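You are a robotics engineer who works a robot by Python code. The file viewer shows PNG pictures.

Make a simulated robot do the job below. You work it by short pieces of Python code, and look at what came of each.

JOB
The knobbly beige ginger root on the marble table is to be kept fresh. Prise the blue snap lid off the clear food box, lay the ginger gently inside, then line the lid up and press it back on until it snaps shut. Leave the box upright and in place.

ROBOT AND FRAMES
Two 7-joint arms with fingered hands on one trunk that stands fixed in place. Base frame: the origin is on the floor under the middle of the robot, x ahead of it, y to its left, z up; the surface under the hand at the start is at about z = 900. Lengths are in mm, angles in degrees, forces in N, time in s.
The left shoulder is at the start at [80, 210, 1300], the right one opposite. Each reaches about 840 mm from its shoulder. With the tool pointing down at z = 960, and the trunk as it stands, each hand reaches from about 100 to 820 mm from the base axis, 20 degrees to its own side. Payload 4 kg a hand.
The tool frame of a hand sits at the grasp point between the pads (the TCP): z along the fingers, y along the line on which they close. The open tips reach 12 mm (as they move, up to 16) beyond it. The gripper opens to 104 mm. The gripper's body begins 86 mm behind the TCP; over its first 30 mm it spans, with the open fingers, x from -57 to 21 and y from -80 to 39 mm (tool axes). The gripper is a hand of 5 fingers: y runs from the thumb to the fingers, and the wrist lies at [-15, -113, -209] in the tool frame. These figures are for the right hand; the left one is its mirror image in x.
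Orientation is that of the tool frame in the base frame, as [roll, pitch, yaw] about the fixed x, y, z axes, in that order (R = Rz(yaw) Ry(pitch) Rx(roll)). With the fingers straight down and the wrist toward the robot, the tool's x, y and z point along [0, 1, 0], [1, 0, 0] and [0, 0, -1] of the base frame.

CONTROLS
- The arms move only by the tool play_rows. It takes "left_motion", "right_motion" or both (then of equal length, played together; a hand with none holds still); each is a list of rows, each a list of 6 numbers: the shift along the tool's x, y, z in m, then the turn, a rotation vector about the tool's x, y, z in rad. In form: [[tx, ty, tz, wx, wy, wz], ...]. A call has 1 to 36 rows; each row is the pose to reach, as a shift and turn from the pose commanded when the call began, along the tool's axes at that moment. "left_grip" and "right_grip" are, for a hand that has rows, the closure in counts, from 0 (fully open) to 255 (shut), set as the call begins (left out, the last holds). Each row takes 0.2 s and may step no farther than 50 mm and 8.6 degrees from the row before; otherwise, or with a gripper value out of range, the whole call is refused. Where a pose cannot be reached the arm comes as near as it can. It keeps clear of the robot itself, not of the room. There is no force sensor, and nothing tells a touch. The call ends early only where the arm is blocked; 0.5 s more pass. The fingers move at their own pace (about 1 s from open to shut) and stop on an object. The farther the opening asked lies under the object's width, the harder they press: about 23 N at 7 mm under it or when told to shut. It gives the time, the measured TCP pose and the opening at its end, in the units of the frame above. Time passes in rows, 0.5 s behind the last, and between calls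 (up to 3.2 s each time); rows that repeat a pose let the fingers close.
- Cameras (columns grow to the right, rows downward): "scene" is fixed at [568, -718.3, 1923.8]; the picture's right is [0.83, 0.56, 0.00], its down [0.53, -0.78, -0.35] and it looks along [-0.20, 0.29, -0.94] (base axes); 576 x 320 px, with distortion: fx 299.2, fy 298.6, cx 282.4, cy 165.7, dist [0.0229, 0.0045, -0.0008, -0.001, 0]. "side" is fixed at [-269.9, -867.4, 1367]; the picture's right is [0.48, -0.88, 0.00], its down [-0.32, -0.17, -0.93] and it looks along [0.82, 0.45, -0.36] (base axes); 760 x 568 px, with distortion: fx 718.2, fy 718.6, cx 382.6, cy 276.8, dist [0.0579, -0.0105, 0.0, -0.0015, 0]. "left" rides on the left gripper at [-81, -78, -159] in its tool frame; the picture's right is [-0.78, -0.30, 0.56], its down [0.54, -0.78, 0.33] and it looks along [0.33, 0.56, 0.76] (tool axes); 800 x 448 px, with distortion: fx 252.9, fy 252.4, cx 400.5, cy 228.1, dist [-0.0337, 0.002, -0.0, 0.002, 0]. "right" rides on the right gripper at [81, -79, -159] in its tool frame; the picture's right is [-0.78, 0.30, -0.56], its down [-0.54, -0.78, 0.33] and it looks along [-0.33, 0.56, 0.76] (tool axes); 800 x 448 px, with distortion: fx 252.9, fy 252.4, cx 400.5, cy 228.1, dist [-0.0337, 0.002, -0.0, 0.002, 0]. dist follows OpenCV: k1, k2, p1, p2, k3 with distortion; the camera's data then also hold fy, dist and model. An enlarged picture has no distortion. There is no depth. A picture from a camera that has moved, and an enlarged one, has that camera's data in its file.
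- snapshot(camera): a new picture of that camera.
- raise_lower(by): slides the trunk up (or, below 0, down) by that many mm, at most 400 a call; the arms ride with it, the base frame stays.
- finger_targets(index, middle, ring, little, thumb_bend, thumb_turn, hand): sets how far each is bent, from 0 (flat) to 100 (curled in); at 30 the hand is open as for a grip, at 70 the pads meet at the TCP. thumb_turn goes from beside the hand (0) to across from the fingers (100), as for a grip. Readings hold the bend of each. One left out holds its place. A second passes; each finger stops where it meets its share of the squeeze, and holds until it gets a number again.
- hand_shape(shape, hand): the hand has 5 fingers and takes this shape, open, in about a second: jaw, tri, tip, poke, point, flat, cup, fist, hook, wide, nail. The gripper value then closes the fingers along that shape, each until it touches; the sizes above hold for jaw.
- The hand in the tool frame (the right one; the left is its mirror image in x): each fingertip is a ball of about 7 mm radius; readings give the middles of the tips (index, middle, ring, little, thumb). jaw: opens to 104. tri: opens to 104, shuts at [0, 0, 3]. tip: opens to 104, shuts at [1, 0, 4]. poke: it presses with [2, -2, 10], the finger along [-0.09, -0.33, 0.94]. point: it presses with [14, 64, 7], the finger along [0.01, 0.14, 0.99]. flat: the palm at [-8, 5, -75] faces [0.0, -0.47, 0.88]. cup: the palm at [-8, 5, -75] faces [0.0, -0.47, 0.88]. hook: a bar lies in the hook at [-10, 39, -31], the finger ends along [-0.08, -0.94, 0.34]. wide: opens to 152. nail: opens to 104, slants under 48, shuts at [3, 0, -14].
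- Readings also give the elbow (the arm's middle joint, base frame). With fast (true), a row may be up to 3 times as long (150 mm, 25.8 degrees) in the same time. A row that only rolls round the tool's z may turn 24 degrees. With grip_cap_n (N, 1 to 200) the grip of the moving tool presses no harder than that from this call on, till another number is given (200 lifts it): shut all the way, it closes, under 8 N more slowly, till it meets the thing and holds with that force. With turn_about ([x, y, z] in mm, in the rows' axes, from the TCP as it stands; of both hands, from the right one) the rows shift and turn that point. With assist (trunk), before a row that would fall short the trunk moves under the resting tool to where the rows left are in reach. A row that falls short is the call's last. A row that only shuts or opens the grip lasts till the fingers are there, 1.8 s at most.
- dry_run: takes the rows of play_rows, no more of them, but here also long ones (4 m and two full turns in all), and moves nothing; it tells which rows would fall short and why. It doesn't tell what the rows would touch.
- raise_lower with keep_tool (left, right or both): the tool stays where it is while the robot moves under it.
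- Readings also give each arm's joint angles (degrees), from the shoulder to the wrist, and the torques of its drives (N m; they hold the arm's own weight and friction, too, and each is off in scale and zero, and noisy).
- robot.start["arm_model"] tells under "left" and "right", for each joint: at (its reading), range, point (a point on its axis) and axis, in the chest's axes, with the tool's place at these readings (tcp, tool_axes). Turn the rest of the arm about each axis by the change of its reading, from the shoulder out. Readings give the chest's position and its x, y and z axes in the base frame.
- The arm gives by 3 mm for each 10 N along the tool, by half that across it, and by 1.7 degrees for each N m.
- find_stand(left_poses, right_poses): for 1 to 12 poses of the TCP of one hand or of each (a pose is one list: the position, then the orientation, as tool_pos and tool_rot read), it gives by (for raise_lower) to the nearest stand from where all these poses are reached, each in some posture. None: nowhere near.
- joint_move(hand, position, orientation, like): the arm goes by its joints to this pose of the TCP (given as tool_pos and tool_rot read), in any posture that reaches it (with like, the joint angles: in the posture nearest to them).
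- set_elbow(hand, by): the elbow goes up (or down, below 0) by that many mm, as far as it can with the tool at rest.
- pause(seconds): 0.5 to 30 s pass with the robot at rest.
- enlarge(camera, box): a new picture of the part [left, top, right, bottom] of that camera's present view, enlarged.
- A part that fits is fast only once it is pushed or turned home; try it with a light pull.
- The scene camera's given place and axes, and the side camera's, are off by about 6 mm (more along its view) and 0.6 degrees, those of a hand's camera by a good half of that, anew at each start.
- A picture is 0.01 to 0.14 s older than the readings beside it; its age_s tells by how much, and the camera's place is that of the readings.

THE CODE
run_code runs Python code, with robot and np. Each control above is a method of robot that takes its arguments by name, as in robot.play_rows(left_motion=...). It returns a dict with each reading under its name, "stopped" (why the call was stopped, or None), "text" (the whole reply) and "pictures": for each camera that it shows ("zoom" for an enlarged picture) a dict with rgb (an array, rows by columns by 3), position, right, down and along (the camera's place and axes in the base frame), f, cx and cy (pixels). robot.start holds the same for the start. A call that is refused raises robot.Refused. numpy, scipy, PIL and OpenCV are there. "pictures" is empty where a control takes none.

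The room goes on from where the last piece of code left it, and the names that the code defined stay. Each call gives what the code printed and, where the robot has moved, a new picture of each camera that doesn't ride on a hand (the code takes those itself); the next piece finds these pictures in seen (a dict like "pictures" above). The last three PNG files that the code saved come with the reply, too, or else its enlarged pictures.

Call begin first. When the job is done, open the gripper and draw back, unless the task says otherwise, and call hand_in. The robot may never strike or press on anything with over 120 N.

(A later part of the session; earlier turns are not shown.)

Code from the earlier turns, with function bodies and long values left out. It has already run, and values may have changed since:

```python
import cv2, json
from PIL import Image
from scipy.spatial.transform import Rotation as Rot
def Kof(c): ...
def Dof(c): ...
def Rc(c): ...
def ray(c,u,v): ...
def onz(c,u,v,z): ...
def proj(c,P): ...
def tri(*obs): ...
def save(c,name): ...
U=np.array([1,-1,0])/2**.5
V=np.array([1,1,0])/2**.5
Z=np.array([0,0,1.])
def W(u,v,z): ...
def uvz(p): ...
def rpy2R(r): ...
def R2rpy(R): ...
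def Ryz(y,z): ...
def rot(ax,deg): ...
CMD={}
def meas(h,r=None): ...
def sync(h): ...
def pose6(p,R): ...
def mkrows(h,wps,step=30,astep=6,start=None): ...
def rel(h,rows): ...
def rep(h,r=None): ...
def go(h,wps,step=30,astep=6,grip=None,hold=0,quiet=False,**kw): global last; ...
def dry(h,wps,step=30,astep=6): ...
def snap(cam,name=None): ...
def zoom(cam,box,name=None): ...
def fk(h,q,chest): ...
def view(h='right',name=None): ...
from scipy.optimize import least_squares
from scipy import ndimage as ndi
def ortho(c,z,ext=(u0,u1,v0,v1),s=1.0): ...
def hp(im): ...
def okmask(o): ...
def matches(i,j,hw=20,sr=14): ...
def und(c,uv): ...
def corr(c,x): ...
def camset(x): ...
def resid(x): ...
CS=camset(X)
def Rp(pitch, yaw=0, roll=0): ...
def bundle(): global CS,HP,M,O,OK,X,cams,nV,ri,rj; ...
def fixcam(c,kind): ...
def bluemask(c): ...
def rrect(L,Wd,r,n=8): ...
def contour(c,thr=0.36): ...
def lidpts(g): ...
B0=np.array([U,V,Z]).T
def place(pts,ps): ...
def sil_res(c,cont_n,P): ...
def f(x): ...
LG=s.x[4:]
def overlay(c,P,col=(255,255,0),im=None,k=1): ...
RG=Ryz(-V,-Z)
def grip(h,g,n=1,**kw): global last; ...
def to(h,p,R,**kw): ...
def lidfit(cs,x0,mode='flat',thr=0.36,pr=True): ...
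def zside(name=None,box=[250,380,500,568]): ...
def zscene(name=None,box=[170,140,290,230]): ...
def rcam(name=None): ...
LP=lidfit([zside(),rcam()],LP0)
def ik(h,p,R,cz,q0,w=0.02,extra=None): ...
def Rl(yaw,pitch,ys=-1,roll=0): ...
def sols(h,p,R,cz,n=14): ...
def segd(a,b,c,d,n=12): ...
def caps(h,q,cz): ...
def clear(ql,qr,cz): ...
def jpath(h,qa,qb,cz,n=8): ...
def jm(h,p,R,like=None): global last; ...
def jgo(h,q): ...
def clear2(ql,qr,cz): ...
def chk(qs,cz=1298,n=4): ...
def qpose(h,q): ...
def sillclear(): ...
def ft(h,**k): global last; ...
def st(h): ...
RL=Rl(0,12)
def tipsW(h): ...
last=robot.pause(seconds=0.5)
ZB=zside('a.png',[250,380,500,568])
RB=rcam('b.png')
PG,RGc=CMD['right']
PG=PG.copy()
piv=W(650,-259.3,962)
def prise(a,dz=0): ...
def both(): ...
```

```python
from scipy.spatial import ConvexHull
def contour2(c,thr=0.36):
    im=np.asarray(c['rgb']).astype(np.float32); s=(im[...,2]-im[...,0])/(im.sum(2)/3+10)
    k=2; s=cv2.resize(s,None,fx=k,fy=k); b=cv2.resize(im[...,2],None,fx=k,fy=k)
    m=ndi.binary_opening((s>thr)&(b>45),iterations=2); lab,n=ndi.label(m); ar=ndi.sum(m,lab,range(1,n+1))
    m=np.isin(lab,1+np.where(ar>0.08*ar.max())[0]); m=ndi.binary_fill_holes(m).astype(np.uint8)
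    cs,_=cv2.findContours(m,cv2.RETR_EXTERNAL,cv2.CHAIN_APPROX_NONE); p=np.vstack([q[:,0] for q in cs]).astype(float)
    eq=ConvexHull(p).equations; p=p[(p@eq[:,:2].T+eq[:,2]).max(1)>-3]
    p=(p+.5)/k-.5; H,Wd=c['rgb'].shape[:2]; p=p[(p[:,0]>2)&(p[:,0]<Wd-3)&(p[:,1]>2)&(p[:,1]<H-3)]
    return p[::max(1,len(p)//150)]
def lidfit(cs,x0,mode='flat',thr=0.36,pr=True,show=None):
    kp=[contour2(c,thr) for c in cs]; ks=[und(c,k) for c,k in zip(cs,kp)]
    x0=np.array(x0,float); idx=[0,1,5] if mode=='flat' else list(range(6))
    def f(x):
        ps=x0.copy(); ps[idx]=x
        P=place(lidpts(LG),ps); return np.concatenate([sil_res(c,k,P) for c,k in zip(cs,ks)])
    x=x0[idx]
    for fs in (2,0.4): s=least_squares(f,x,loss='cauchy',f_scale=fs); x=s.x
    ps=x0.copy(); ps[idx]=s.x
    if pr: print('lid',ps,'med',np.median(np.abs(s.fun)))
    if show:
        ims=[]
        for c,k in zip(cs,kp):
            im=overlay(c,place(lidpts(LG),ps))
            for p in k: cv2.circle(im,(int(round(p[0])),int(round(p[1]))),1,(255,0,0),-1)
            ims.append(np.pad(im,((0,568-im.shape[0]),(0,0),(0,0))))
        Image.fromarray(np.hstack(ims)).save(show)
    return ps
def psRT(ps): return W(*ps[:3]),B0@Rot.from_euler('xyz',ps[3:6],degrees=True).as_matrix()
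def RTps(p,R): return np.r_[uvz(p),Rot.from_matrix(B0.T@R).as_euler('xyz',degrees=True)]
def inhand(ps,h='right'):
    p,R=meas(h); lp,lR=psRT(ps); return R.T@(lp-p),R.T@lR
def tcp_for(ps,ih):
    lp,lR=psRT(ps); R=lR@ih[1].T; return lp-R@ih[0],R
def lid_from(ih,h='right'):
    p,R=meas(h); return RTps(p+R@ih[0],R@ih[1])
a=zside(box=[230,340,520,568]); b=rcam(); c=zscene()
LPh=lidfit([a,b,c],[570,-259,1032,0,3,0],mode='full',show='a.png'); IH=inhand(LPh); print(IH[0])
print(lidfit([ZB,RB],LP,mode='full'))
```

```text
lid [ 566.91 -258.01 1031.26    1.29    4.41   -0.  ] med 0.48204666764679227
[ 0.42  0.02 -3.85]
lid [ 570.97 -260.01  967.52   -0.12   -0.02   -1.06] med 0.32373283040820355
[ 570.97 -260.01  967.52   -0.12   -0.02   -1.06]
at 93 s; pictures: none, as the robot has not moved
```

View /workdir/runs/start0/a.png

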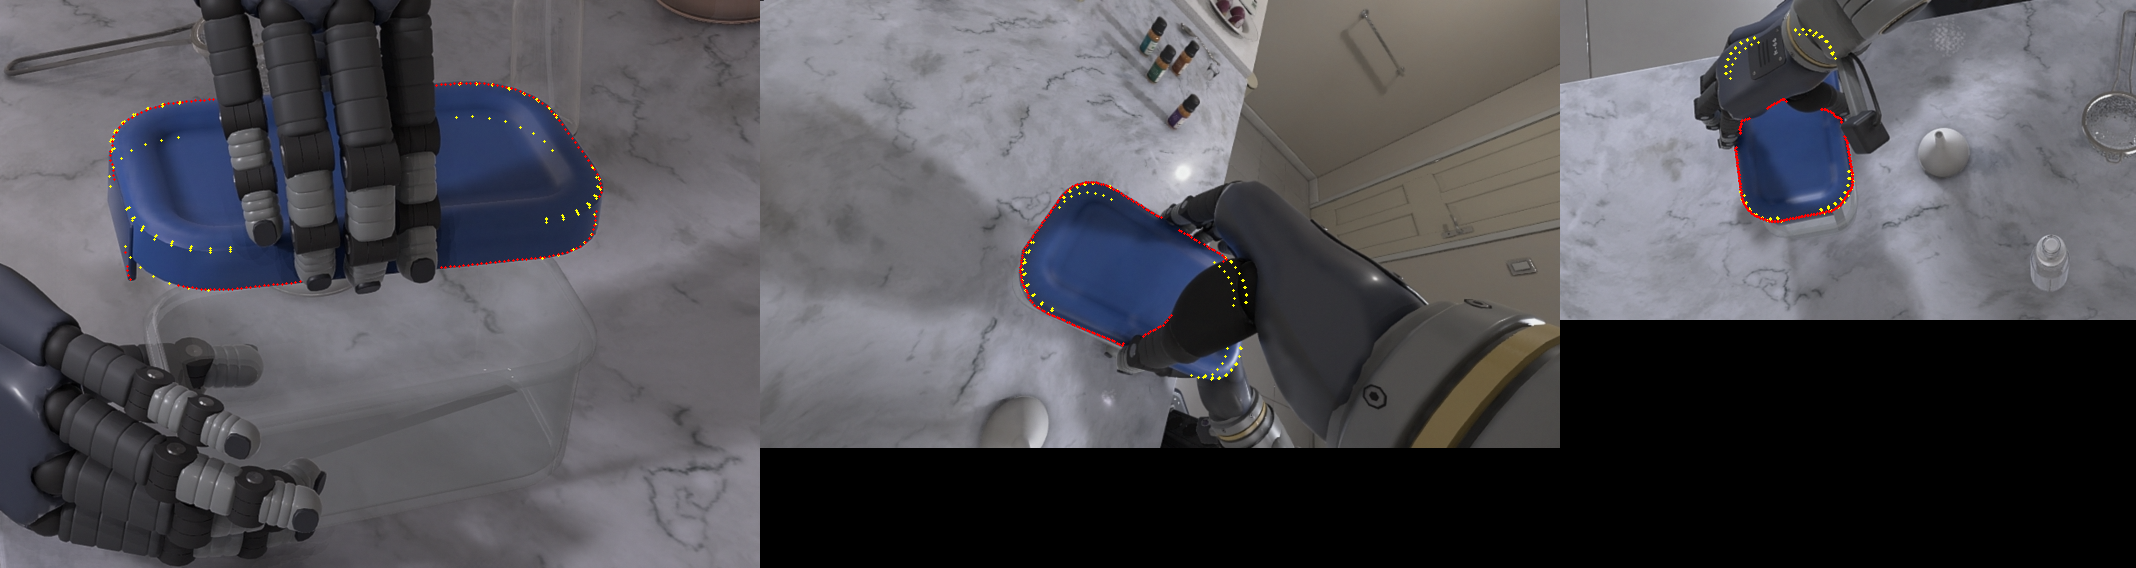

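```python
sync('right')
wps=[tcp_for([570,-265,1045,0,0,0],IH),tcp_for([600,-440,1040,0,0,0],IH),tcp_for([600,-440,945,0,0,0],IH)]
r=dry('right',wps,step=20,astep=2)
if 'every row' in r['text']:
    go('right',wps[:2],step=20,astep=2); print(lid_from(IH))
    to('right',*tcp_for([600,-440,945,0,0,0],IH),step=15); print(lid_from(IH)); print(clear2(last['left_joint angles'],last['right_joint angles'],last['chest position'][2]))
b=rcam('b.png'); c=zscene(box=[130,150,250,240]); LPh=lidfit([b,c],lid_from(IH),mode='full')
```

```text
17 every row is in reach
right fingertips at the last pose, as now bent (base frame): [[78.0, -782.0, 939.0], [67.0, -768.0, 937.0], [56.0, -757.0, 940.0], [46.0, -742.0, 955.0], [151.0, -698.0, 937.0]]
right t 96.2 uvz [ 600.05 -441.23 1035.7 ] err [ 0.13 -1.21 -0.43] aerr [-0.34  0.22  0.06] w 94.7 stop None
   q [37.1, 98.6, 83.9, 79.8, -105.4, -59.9, 20.6] elb [ 497.03  -31.18 1207.2 ] tau [-0.98, 10.59, -6.97, 0.28, -0.07, 1.32, 0.01] chest z 1163.5
[ 600.15 -441.18 1039.57   -0.34    0.22    0.06]
right t 97.9 uvz [ 601.82 -441.59  939.7 ] err [ 1.9  -1.56 -1.43] aerr [-0.04  0.11 -0.02] w 95.1 stop None
   q [37.2, 89.6, 92.3, 81.1, -98.4, -50.5, 21.9] elb [ 499.22  -29.13 1161.3 ] tau [-0.2, 10.14, -6.55, 1.32, -0.07, 1.26, -0.06] chest z 1163.1
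[ 601.91 -441.56  943.57   -0.04    0.11   -0.02]
[(40, 'ua', 'col'), (46, 'fa', 'sh')]
lid [ 603.2  -439.56  941.98   -0.55    1.6    -0.06] med 0.32462236453174653
at 98 s; pictures: scene, side, b.png
```

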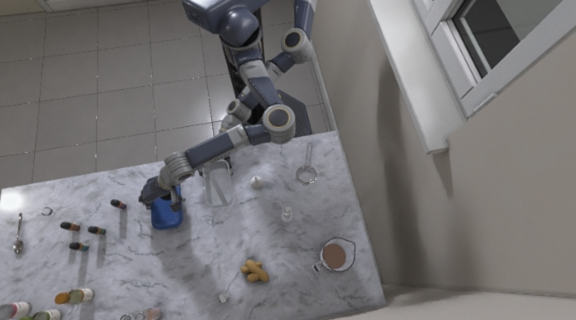

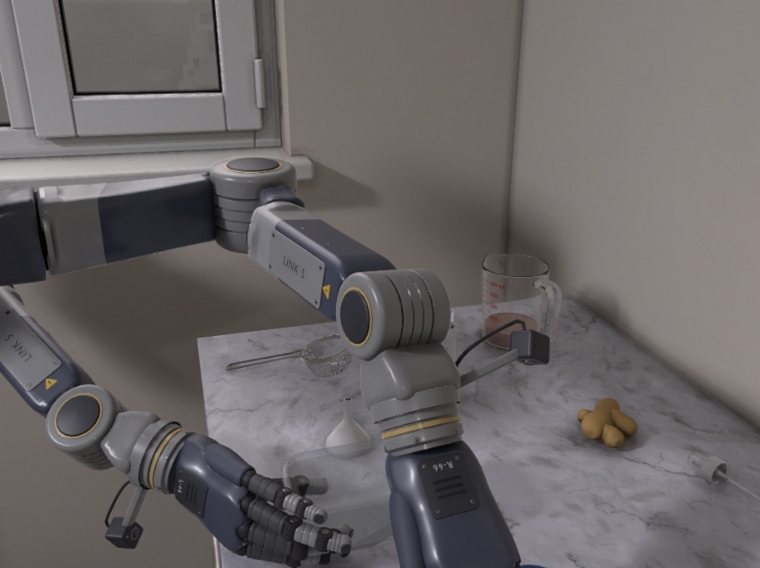

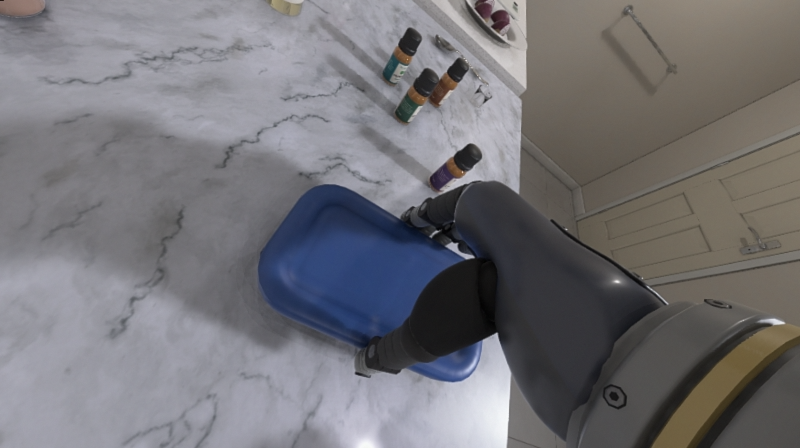

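```python
IH=inhand(LPh)
def chklid(name=None):
    b=rcam(name); c=zscene(box=[130,150,250,240]); e=lid_from(IH); print('expected',e); return lidfit([b,c],e,mode='full')
to('right',*tcp_for([602,-440,929,0,0,0],IH),step=4); chklid()
p,R=CMD['right']; go('right',(p-Z*4,R),step=2); chklid('a.png'); print(tipsW('right'))
```

```text
right t 99.0 uvz [ 600.4 -440.6  928.6] err [-0.28  1.41  1.93] aerr [0.24 0.09 0.03] w 95.0 stop None
   q [37.4, 89.0, 94.0, 82.2, -95.4, -48.8, 20.3] elb [ 500.21  -30.55 1160.1 ] tau [-0.15, 10.94, -6.36, 1.08, -0.02, 1.15, -0.06] chest z 1163.2
expected [ 601.72 -438.6   930.94    0.24    0.09    0.03]
lid [ 602.08 -439.2   929.66   -0.84   -0.12   -0.46] med 0.2908832291152404
right t 99.9 uvz [ 600.69 -440.46  924.1 ] err [-0.    1.55  1.43] aerr [ 0.24 -0.01 -0.07] w 95.0 stop None
   q [37.3, 88.5, 94.3, 82.2, -94.9, -48.4, 20.3] elb [ 499.5  -31.4 1157.3] tau [-0.7, 10.31, -6.64, 0.93, -0.03, 1.28, 0.03] chest z 1163.2
expected [ 602.   -438.46  926.44    0.24   -0.01   -0.07]
lid [ 603.12 -437.75  930.84    3.13    0.3    -0.85] med 0.41803354001542814
[[ 606.15 -494.99  920.43]
 [ 589.78 -492.47  918.5 ]
 [ 572.14 -492.06  919.74]
 [ 556.16 -490.97  934.85]
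 [ 600.89 -384.45  922.17]]
at 100 s; pictures: scene, side, a.png
```

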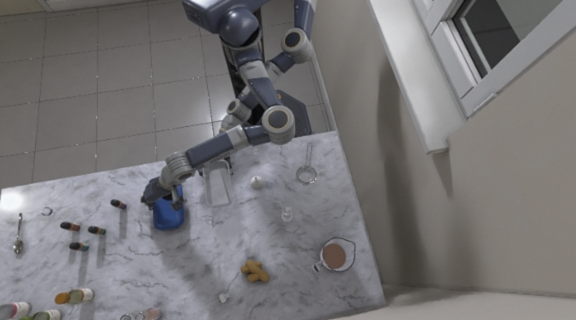

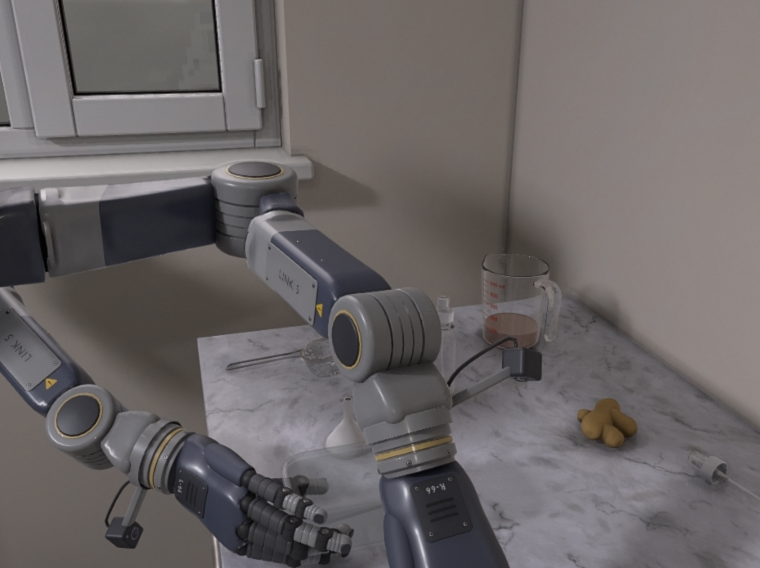

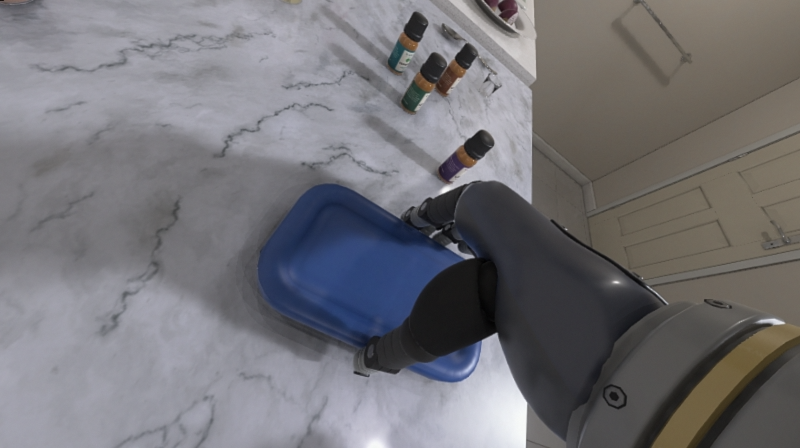

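```python
def outl(c):
    m=np.asarray(c['rgb']).astype(np.float32); s=(m[...,2]-m[...,0])/(m.sum(2)/3+10); w=np.clip((s-0.2)/0.3,0,1)*(m[...,2]>40)
    return np.array([w[170:200,300:340].sum()/40, w[245:285,240:275].sum()/40, w[365:395,425:465].sum()/40, w[300:335,300:330].sum()/30])
print(outl(b),outl(rcam()))
for i in range(2):
    p,R=CMD['right']; go('right',(p-Z*3,R),step=1.5); cc=rcam('a%d.png'%i); print(outl(cc), tipsW('right')[:,2])
```

```text
[12.   14.85 14.48 28.41] [12.7  15.44 14.65 28.1 ]
right t 100.4 uvz [ 601.54 -439.04  922.9 ] err [0.85 2.96 3.23] aerr [ 0.14 -0.01 -0.09] w 95.0 stop None
   q [37.3, 88.2, 94.4, 82.0, -94.8, -48.3, 20.5] elb [ 499.71  -30.33 1154.2 ] tau [-0.74, 9.74, -5.95, 0.98, 0.0, 1.03, 0.06] chest z 1163.2
[12.49 15.37 14.86 28.23] [919.33 917.39 918.63 933.74 920.87]
right t 100.9 uvz [ 600.83 -439.47  922.8 ] err [0.14 2.54 6.13] aerr [-0.16  0.09 -0.02] w 94.8 stop None
   q [37.2, 87.9, 94.4, 81.9, -94.7, -48.0, 20.7] elb [ 500.84  -31.47 1151.5 ] tau [-0.66, 8.11, -3.21, 0.73, 0.06, 0.41, 0.02] chest z 1162.9
[12.61 15.38 15.03 28.25] [919.5  917.58 918.85 933.98 920.68]
at 101 s; pictures: scene, side, a0.png, a1.png
```

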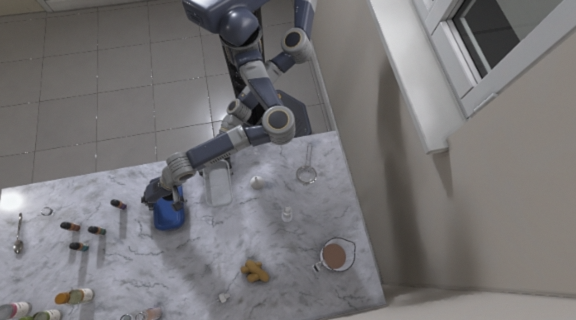

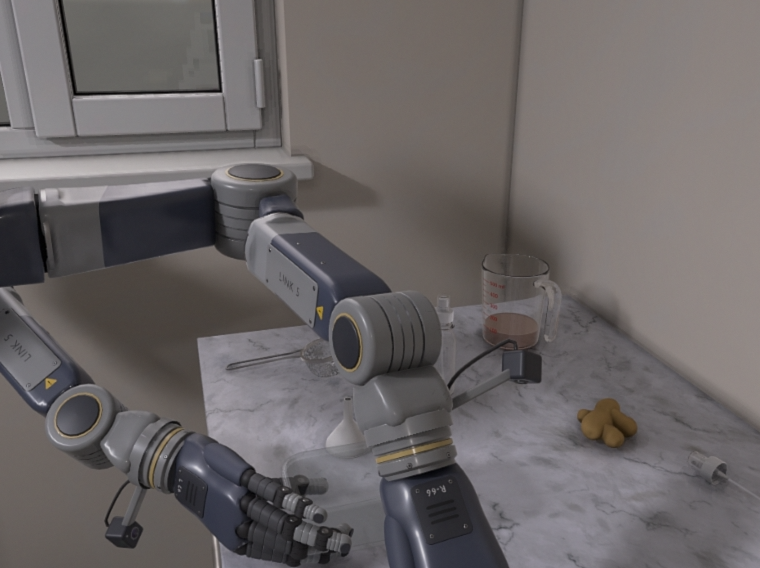

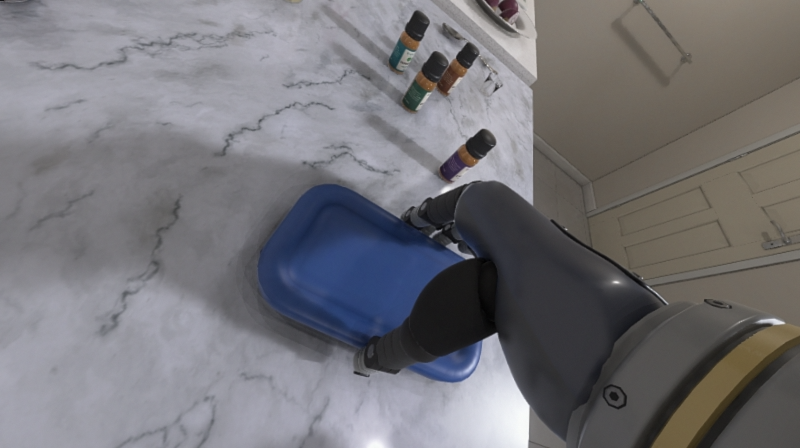

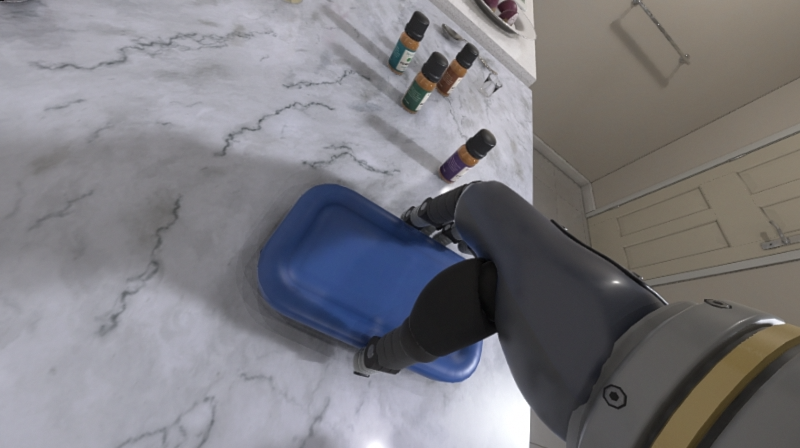

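```python
p,R=CMD['right']; go('right',(p+Z*4.5,R),step=2)
grip('right',55)
p,R=CMD['right']; go('right',(p+Z*90,R),step=15)
b=rcam('a.png'); c=zscene(box=[130,150,250,240]); LT=lidfit([b,c],[602,-439,927,0,0,0],mode='full'); LT=lidfit([b,c],[602,-439,927,0,0,0])
ft('left',index=26,middle=26,thumb_bend=22)
last=robot.pause(seconds=0.5); st('left')
to('left',W(450,-260,932),RL,step=12)
zscene('b.png')
```

```text
right t 101.7 uvz [ 600.19 -440.39  921.7 ] err [-0.5   1.62  0.53] aerr [0.04 0.09 0.1 ] w 95.1 stop None
   q [37.2, 88.1, 94.2, 82.1, -94.7, -48.4, 20.5] elb [ 501.41  -32.03 1155.3 ] tau [-0.91, 10.72, -5.86, 1.29, 0.02, 0.91, -0.07] chest z 1161.9
right grip 55 w 115.9 tips [[5.5, 64.6, -0.1], [-11.7, 67.1, 0.2], [-27.9, 66.7, -4.5], [-42.6, 61.9, -23.2], [1.9, -67.2, -4.1]] bend [25.0, 26.0, 25.0, 24.0, 5.0, 97.0] None
right t 104.8 uvz [ 600.26 -440.74 1015.9 ] err [-0.42  1.26  4.73] aerr [ 0.24 -0.01  0.03] w 116.0 stop None
   q [37.6, 97.3, 86.4, 81.4, -102.0, -57.5, 19.4] elb [ 497.38  -33.8  1203.4 ] tau [0.24, 10.63, -6.6, -0.11, -0.08, 1.12, -0.07] chest z 1163.9
lid [ 602.   -436.71  924.44   -3.87   -0.06   -0.72] med 0.334444152671183
lid [ 601.97 -436.86  927.      0.      0.     -1.27] med 0.6436238068653528
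[[-6.9, 62.2, 0.7], [10.3, 66.1, 3.4], [29.5, 80.0, -7.7], [49.7, 72.3, -31.3], [0.6, -64.9, -1.2]] [29.0, 26.0, 15.0, 8.0, 23.0, 97.0] 112.7 None
[[-7.4, 61.4, 2.6], [10.3, 66.1, 3.4], [29.5, 80.0, -7.7], [49.7, 72.3, -31.3], [-0.5, -66.0, -1.5]] [27.0, 26.0, 15.0, 8.0, 21.0, 97.0] 112.7
left t 109.0 uvz [ 450.29 -261.91  933.9 ] err [ 0.29 -1.91  1.9 ] aerr [-0.04 -0.1  -0.1 ] w 113.3 stop None
   q [-64.4, 78.3, -110.2, 53.9, -12.7, -38.1, 32.9] elb [ 193.25  125.09 1110.3 ] tau [0.06, 14.33, 4.65, 1.38, -0.58, -0.52, -0.16] chest z 1164.8
at 109 s; pictures: scene, side, a.png, b.png
```

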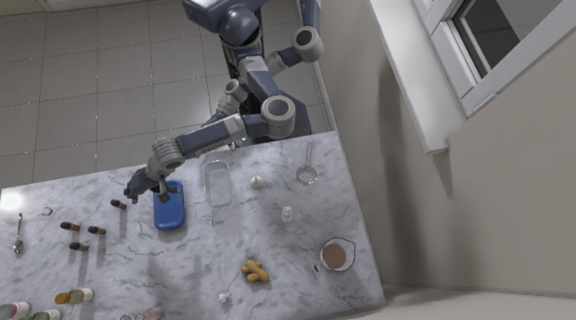

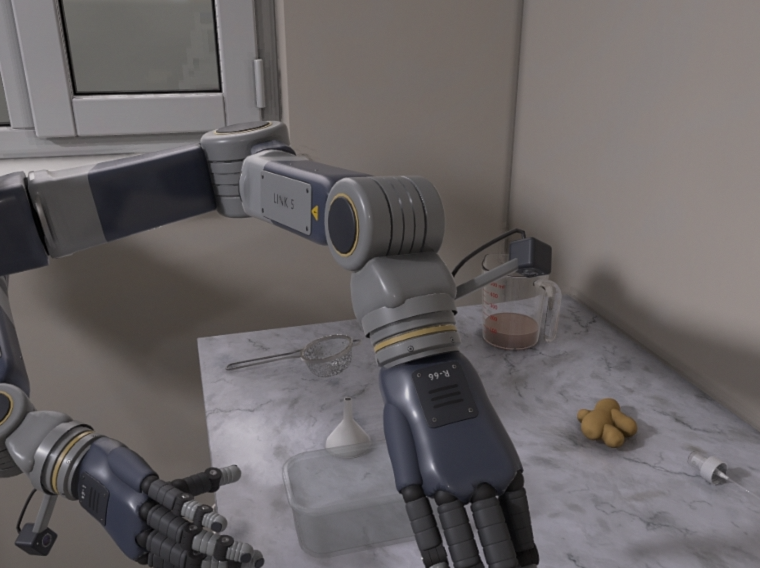

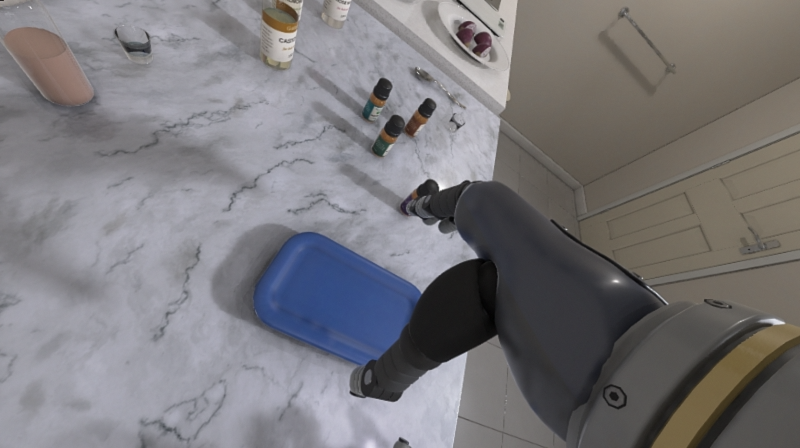

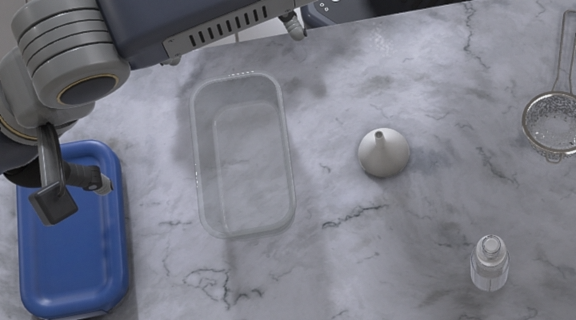

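```python
sync('right')
wps=[(W(640,-400,1070),RG),(W(790,-290,1040),Ryz(rot(Z,-20)@U,-Z))]
r=dry('right',wps)
if 'every row' in r['text']: go('right',wps)
G1=rcam('a.png'); pp=proj(G1,W(872,-187,912))[0]; print(pp)
GZ1=fixcam(zoom('right',[pp[0]-80,pp[1]-45,pp[0]+80,pp[1]+45],'b.png'),'right')
GZS=zscene('c.png',[207,244,303,298])
```

```text
15 every row is in reach
right fingertips at the last pose, as now bent (base frame): [[388.0, -818.0, 1040.0], [373.0, -827.0, 1040.0], [358.0, -835.0, 1044.0], [343.0, -838.0, 1064.0], [326.0, -701.0, 1042.0]]
right t 112.5 uvz [ 789.48 -287.44 1038.2 ] err [-0.52  2.56 -1.8 ] aerr [-0.32  0.01  0.3 ] w 116.0 stop None
   q [35.7, 104.9, 96.7, 57.8, -86.9, -59.9, -33.1] elb [ 486.98  -25.95 1243.1 ] tau [-0.45, 13.21, -4.59, -0.25, 0.38, 1.06, 0.05] chest z 1164.0
[251.82 208.18]
at 113 s; pictures: scene, side, a.png, b.png, c.png
```

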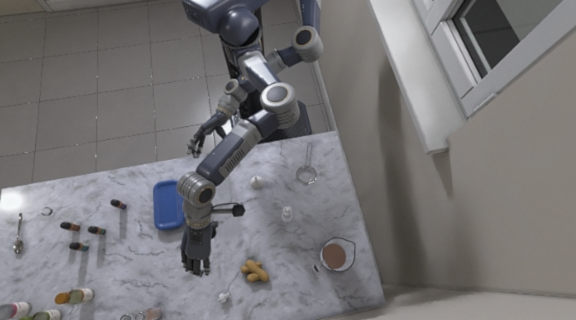

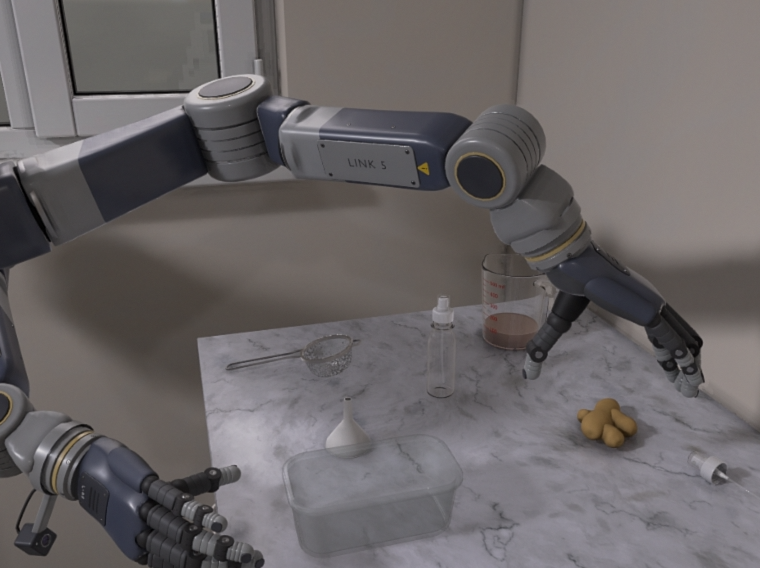

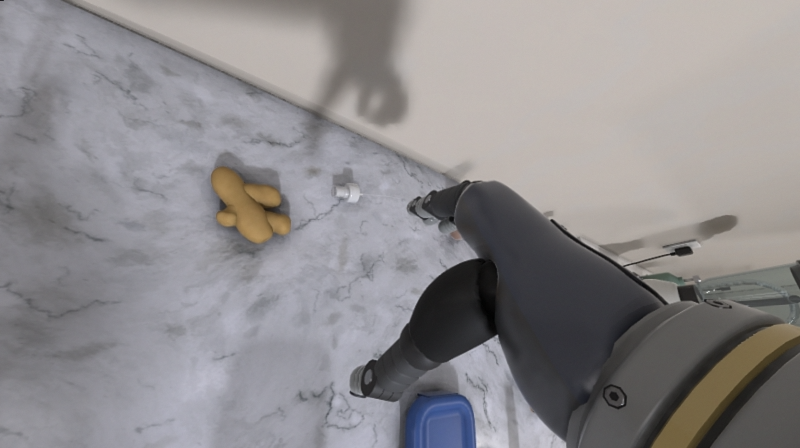

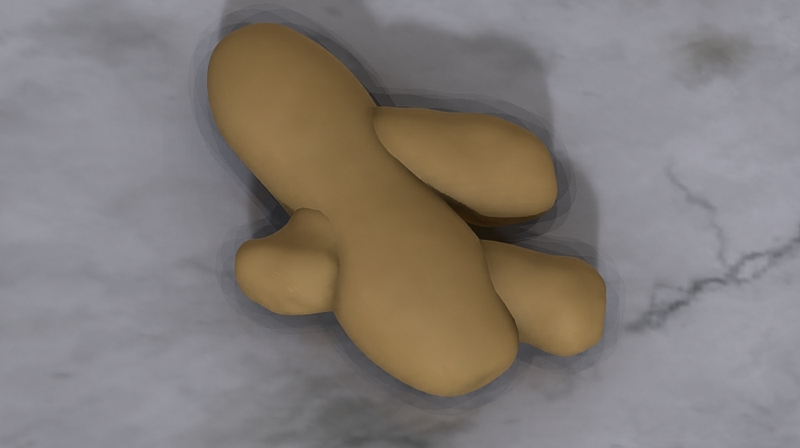

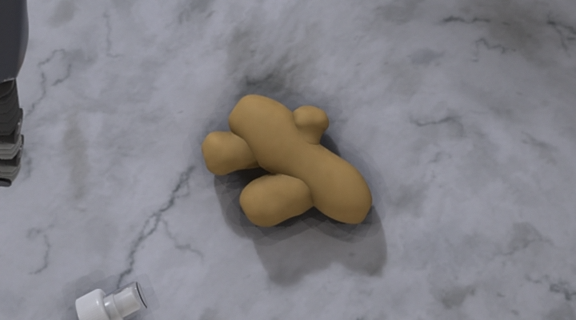

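```python
GZD=zside(box=[540,370,680,475])
def gmask(c):
    im=np.asarray(c['rgb']).astype(np.float32); s=(im[...,0]-im[...,2])/(im.sum(2)/3+10)
    return ndi.binary_fill_holes(s>0.27)
gc=[GZ1,GZS,GZD,CS[1],CS[5],CS[6],CS[0]]
us=np.arange(825,930,1.);vs=np.arange(-240,-135,1.);zs=np.arange(901,945,1.)
G=np.stack(np.meshgrid(us,vs,zs,indexing='ij'),-1); GP=G.reshape(-1,3)@B0.T
occ=np.ones(len(GP),bool)
for k,c in enumerate(gc):
    m=ndi.binary_dilation(gmask(c),iterations=4 if k<3 else 1); uv=np.round(proj(c,GP)).astype(int)
    ins=(uv[:,0]>=0)&(uv[:,0]<m.shape[1])&(uv[:,1]>=0)&(uv[:,1]<m.shape[0])
    o=np.zeros(len(GP),bool); o[ins]=m[uv[ins,1],uv[ins,0]]; occ&=o
GV=G.reshape(-1,3)[occ]; print(len(GV),GV.mean(0),GV.min(0),GV.max(0))
occ3=occ.reshape(G.shape[:3]); top=np.where(occ3,G[...,2],0).max(2)
for a in range(0,180,10):
    d=np.array([np.cos(np.radians(a)),np.sin(np.radians(a))]); s=GV[:,:2]@d; print(a,round(s.max()-s.min()),end=' | ')
im=ortho(GZ1,915,(825,930,-240,-135),s=1/6)[0].copy()
for g in range(830,930,10): cv2.line(im,(0,(g-825)*6),(630,(g-825)*6),(255,255,255),1); cv2.putText(im,str(g),(0,(g-825)*6-2),0,.4,(255,255,0))
for g in range(-240,-135,10): cv2.line(im,((g+240)*6,0),((g+240)*6,630),(255,255,255),1); cv2.putText(im,str(g),((g+240)*6,10),0,.4,(255,255,0))
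hm=cv2.applyColorMap(np.clip((top-901)*7,0,255).astype(np.uint8),cv2.COLORMAP_JET)[...,::-1]; hm=cv2.resize(hm,(630,630),interpolation=0)
hm=hm.copy()
for i in range(5,105,10):
    for j in range(0,105,10):
        if top[i,j]>0: cv2.putText(hm,str(int(top[i,j]-901)),(j*6-8,i*6+4),0,.45,(0,0,0))
Image.fromarray(np.hstack([im[:630,:630],hm])).save('a.png'); robot.pause(seconds=0.5);
```

```text
102319 [ 870.68 -186.89  915.84] [ 833. -229.  901.] [ 911. -143.  944.]
0 78 | 10 85 | 20 90 | 30 93 | 40 95 | 50 98 | 60 98 | 70 97 | 80 93 | 90 86 | 100 79 | 110 70 | 120 67 | 130 68 | 140 68 | 150 68 | 160 68 | 170 70 |
at 113 s; pictures: scene, side, a.png
```

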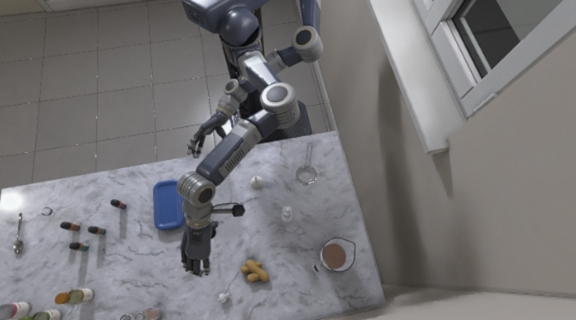

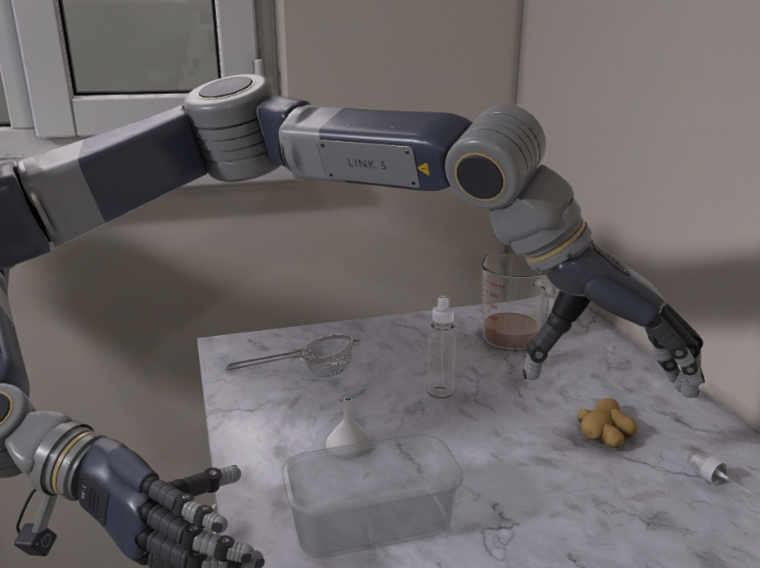

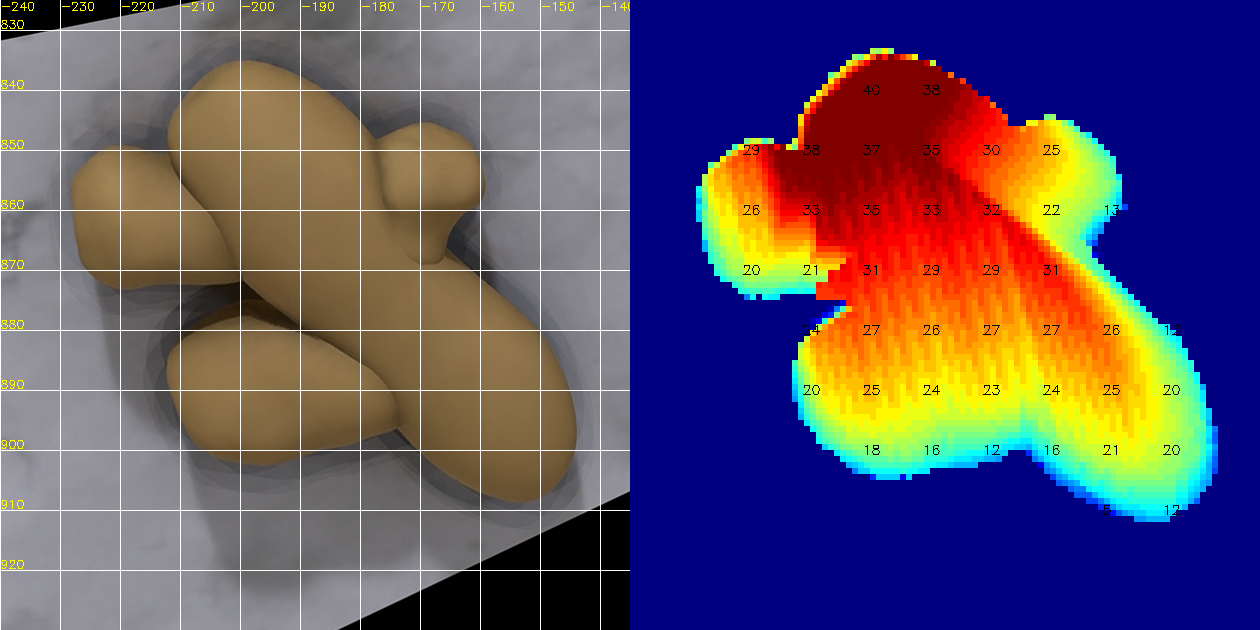

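```python
last=robot.hand_shape(shape='tri',hand='right'); st('right')
def Rgin(yaw,lean): return rot(Z,yaw)@Ryz(U,-Z)@rot([0,1,0],-lean)
RGi=Rgin(41,15); print('tool z',uvz(RGi[:,2]),'wrist',uvz(W(872,-177.5,917.5)+RGi@np.array([-15,-113,-209])),'cam',uvz(W(872,-177.5,917.5)+RGi@np.array([81,-79,-159])))
GC=W(872,-177.5,914); PGi=GC-RGi@np.array([0,0,3.3])
sync('right')
wps=[(W(830,-230,1030),Rgin(20,10)),(PGi+Z*60,RGi)]
r=dry('right',wps+[(PGi,RGi)])
if 'every row' in r['text']:
    go('right',wps); to('right',PGi+Z*45,RGi); print(tipsW('right'))
rcam('a.png'); zside('b.png',[480,300,720,480])
```

```text
[[8.9, 59.5, 3.3], [-9.0, 59.0, 2.7], [-24.6, -5.4, -50.5], [-36.7, -7.5, -56.4], [0.1, -59.0, 1.9]] [31.0, 30.0, 92.0, 93.0, 33.0, 97.0] 96.0
tool z [ 0.17 -0.2  -0.97] wrist [ 760.74 -221.74 1123.26] cam [ 734.05 -139.22 1050.12]
13 every row is in reach
right fingertips at the last pose, as now bent (base frame): [[550.0, -738.0, 914.0], [549.0, -755.0, 918.0], [483.0, -751.0, 978.0], [481.0, -760.0, 987.0], [431.0, -738.0, 918.0]]
right t 117.4 uvz [ 872.78 -176.71  976.4 ] err [ 1.34  0.15 -0.79] aerr [-0.15 -0.13  0.1 ] w 96.1 stop None
   q [43.0, 96.7, 104.5, 31.3, -72.9, -64.3, -82.7] elb [ 503.25  -63.   1199.  ] tau [-0.72, 14.68, -1.37, -0.23, 0.62, 0.69, 0.06] chest z 1160.7
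right t 119.1 uvz [ 869.81 -178.26  964.6 ] err [-1.63 -1.41  2.41] aerr [ 0.4  -0.16  0.2 ] w 96.1 stop None
   q [42.8, 95.6, 105.0, 32.6, -71.6, -63.8, -84.4] elb [ 503.39  -58.9  1191.4 ] tau [-0.69, 15.18, -1.47, -0.34, 0.6, 0.41, 0.0] chest z 1160.7
[[ 909.49 -133.2   959.54]
 [ 920.31 -146.51  963.96]
 [ 870.87 -190.41 1025.18]
 [ 876.16 -198.37 1033.57]
 [ 824.92 -218.06  963.16]]
at 121 s; pictures: scene, side, a.png, b.png
```

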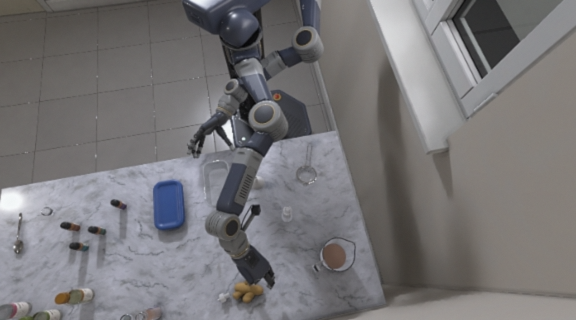

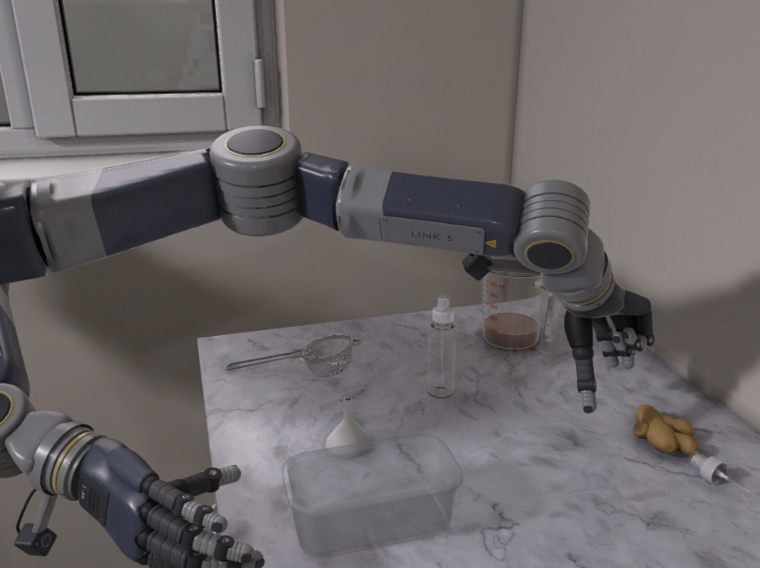

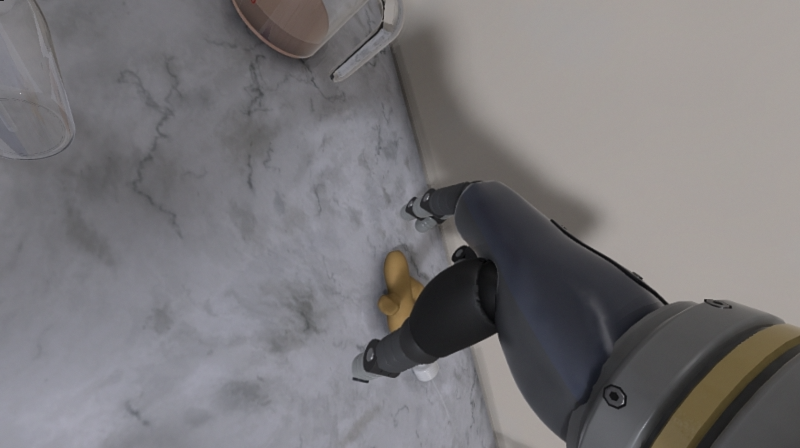

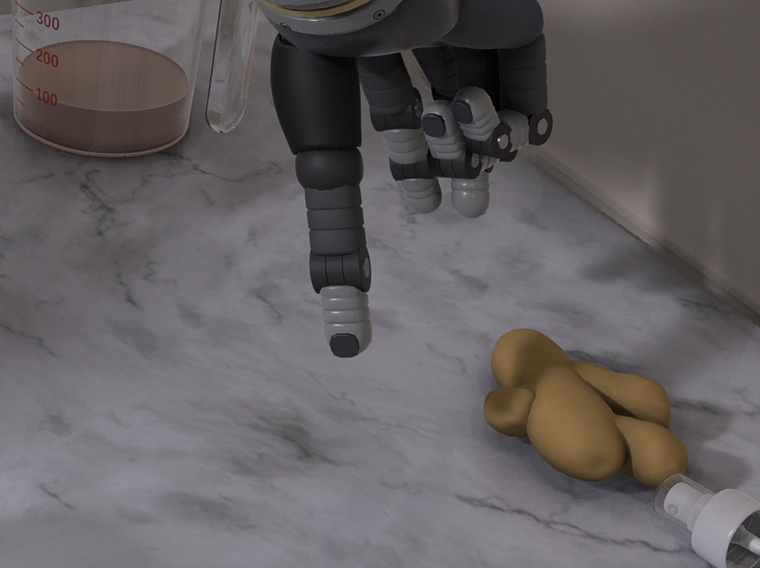

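```python
print(last['text'])
a=zside('a.png',[600,380,760,500]); last=robot.pause(seconds=2); b=zside('b.png',[600,380,760,500]); c=zscene('c.png',[195,255,291,315])
for q in (a,b): print(ndi.center_of_mass(gmask(q)))
```

```text
clock: 119.1
left_tool_pos: [133.2, -502.1, 933.5]
left_tool_rot: [-179.7, -78.1, -45.3]
left_width: 114.4
left_shape: fingers
left_bend: [27.0, 26.0, 15.0, 8.0, 19.0, 97.0]
left_fingertips: [[-7.3, 62.4, 1.1], [10.3, 66.1, 3.4], [29.5, 80.0, -7.7], [49.7, 72.3, -31.3], [-0.5, -66.0, -1.5]]
left_joint angles: [-64.3, 79.4, -110.9, 54.7, -11.4, -38.5, 32.7]
left_joint torques: [0.05, 14.88, 4.55, 1.41, -0.7, -0.62, -0.12]
left_elbow: [225.3, -50.4, 1112.4]
right_tool_pos: [489.0, -741.1, 964.6]
right_tool_rot: [179.6, 14.8, 86.1]
right_width: 96.1
right_shape: tri
right_bend: [31.0, 30.0, 95.0, 96.0, 34.0, 97.0]
right_fingertips: [[8.9, 59.5, 3.3], [-8.8, 58.9, 3.4], [-25.0, -6.8, -56.1], [-36.3, -8.0, -61.8], [-0.1, -60.0, 1.1]]
right_joint angles: [42.8, 95.6, 105.0, 32.6, -71.6, -63.8, -84.4]
right_joint torques: [-0.69, 15.18, -1.47, -0.34, 0.6, 0.41, 0.0]
right_elbow: [314.3, -397.6, 1191.4]
right joints allow a turn about the tool's z of: [120.0, -10.0]
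trunk travel left (down, up): [-535.0, 305.0]
chest position: [2.8, -3.9, 1160.7]
chest axes: [[1.0, 0.0, -0.002], [0.0, 1.0, 0.003], [0.002, -0.003, 1.0]]
(np.float64(244.35448333260328), np.float64(309.63776337115075))
(np.float64(244.33981816190163), np.float64(309.60571804140653))
at 128 s; pictures: scene, side, a.png, b.png, c.png
```

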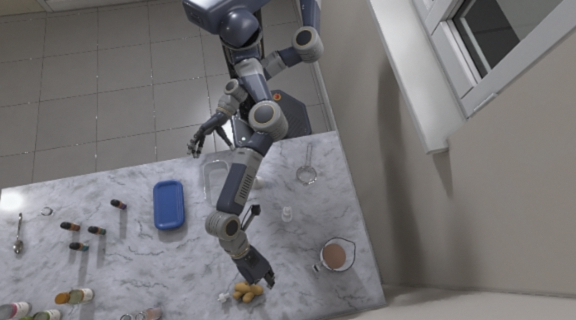

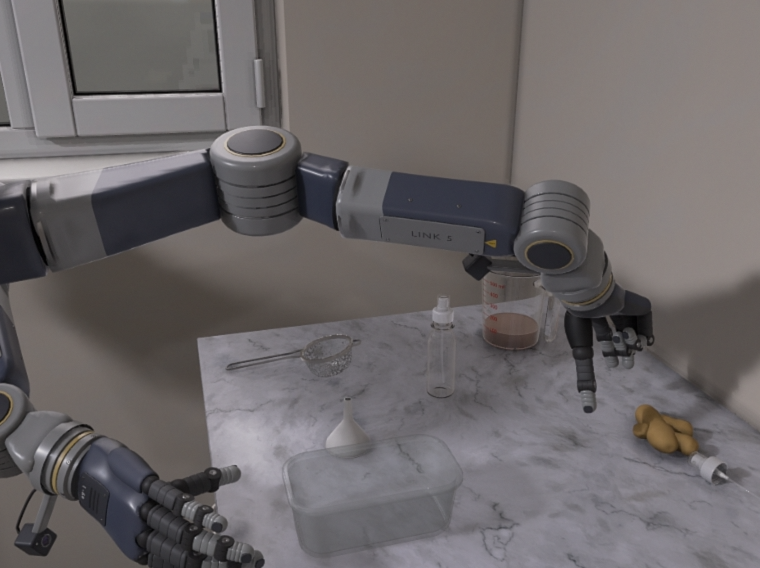

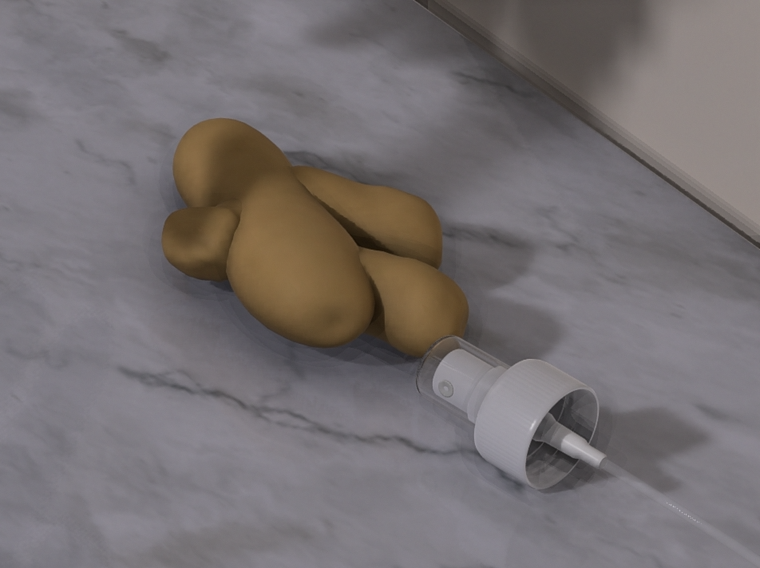

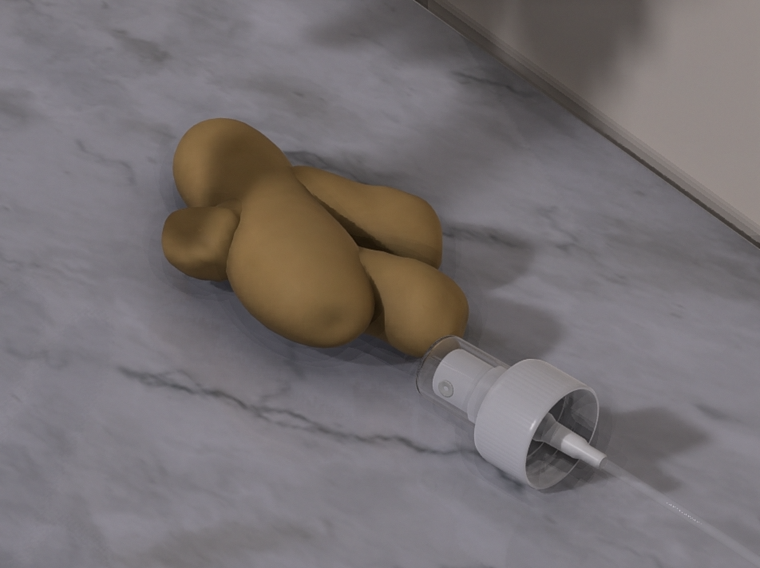

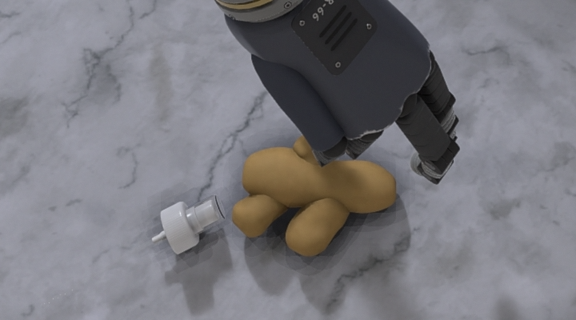

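```python
GB=[600,380,760,500]
sync('right'); p,R=CMD['right']; go('right',(p+Z*50+U*-15,R),step=10)
print(ndi.center_of_mass(gmask(zside(box=GB))))
to('right',W(820,-300,1040),Rgin(-5,0),step=20,astep=4)
GZD=zside(box=GB); print(ndi.center_of_mass(gmask(GZD)))
G1=rcam('a.png'); pp=proj(G1,W(920,-215,912))[0]; print(pp)
GZ1=fixcam(zoom('right',[pp[0]-80,pp[1]-45,pp[0]+80,pp[1]+45],'b.png'),'right')
GZS=zscene('c.png',[195,255,291,315]); print(last['clock'])
```

```text
right t 131.4 uvz [ 853.55 -177.98 1013.5 ] err [-1.26 -0.   -0.7 ] aerr [0. 0. 0.] w 96.1 stop None
   q [39.4, 101.1, 101.8, 39.4, -71.9, -69.5, -84.9] elb [ 495.89  -45.33 1226.1 ] tau [-0.95, 14.51, -2.62, -0.65, 0.61, 0.45, 0.07] chest z 1160.7
(np.float64(244.34501117391875), np.float64(309.49351474519085))
right t 135.4 uvz [ 821.02 -299.46 1040.4 ] err [1.02 0.54 0.4 ] aerr [-0.38  0.24 -0.4 ] w 96.1 stop None
   q [47.0, 100.3, 90.2, 40.9, -73.9, -68.4, -40.9] elb [ 501.9   -80.04 1217.5 ] tau [-0.52, 14.32, -3.29, 0.19, 0.51, 0.89, -0.04] chest z 1161.6
(np.float64(244.34833946722748), np.float64(309.5202637574483))
[299.29 192.42]
135.4
at 139 s; pictures: scene, side, a.png, b.png, c.png
```

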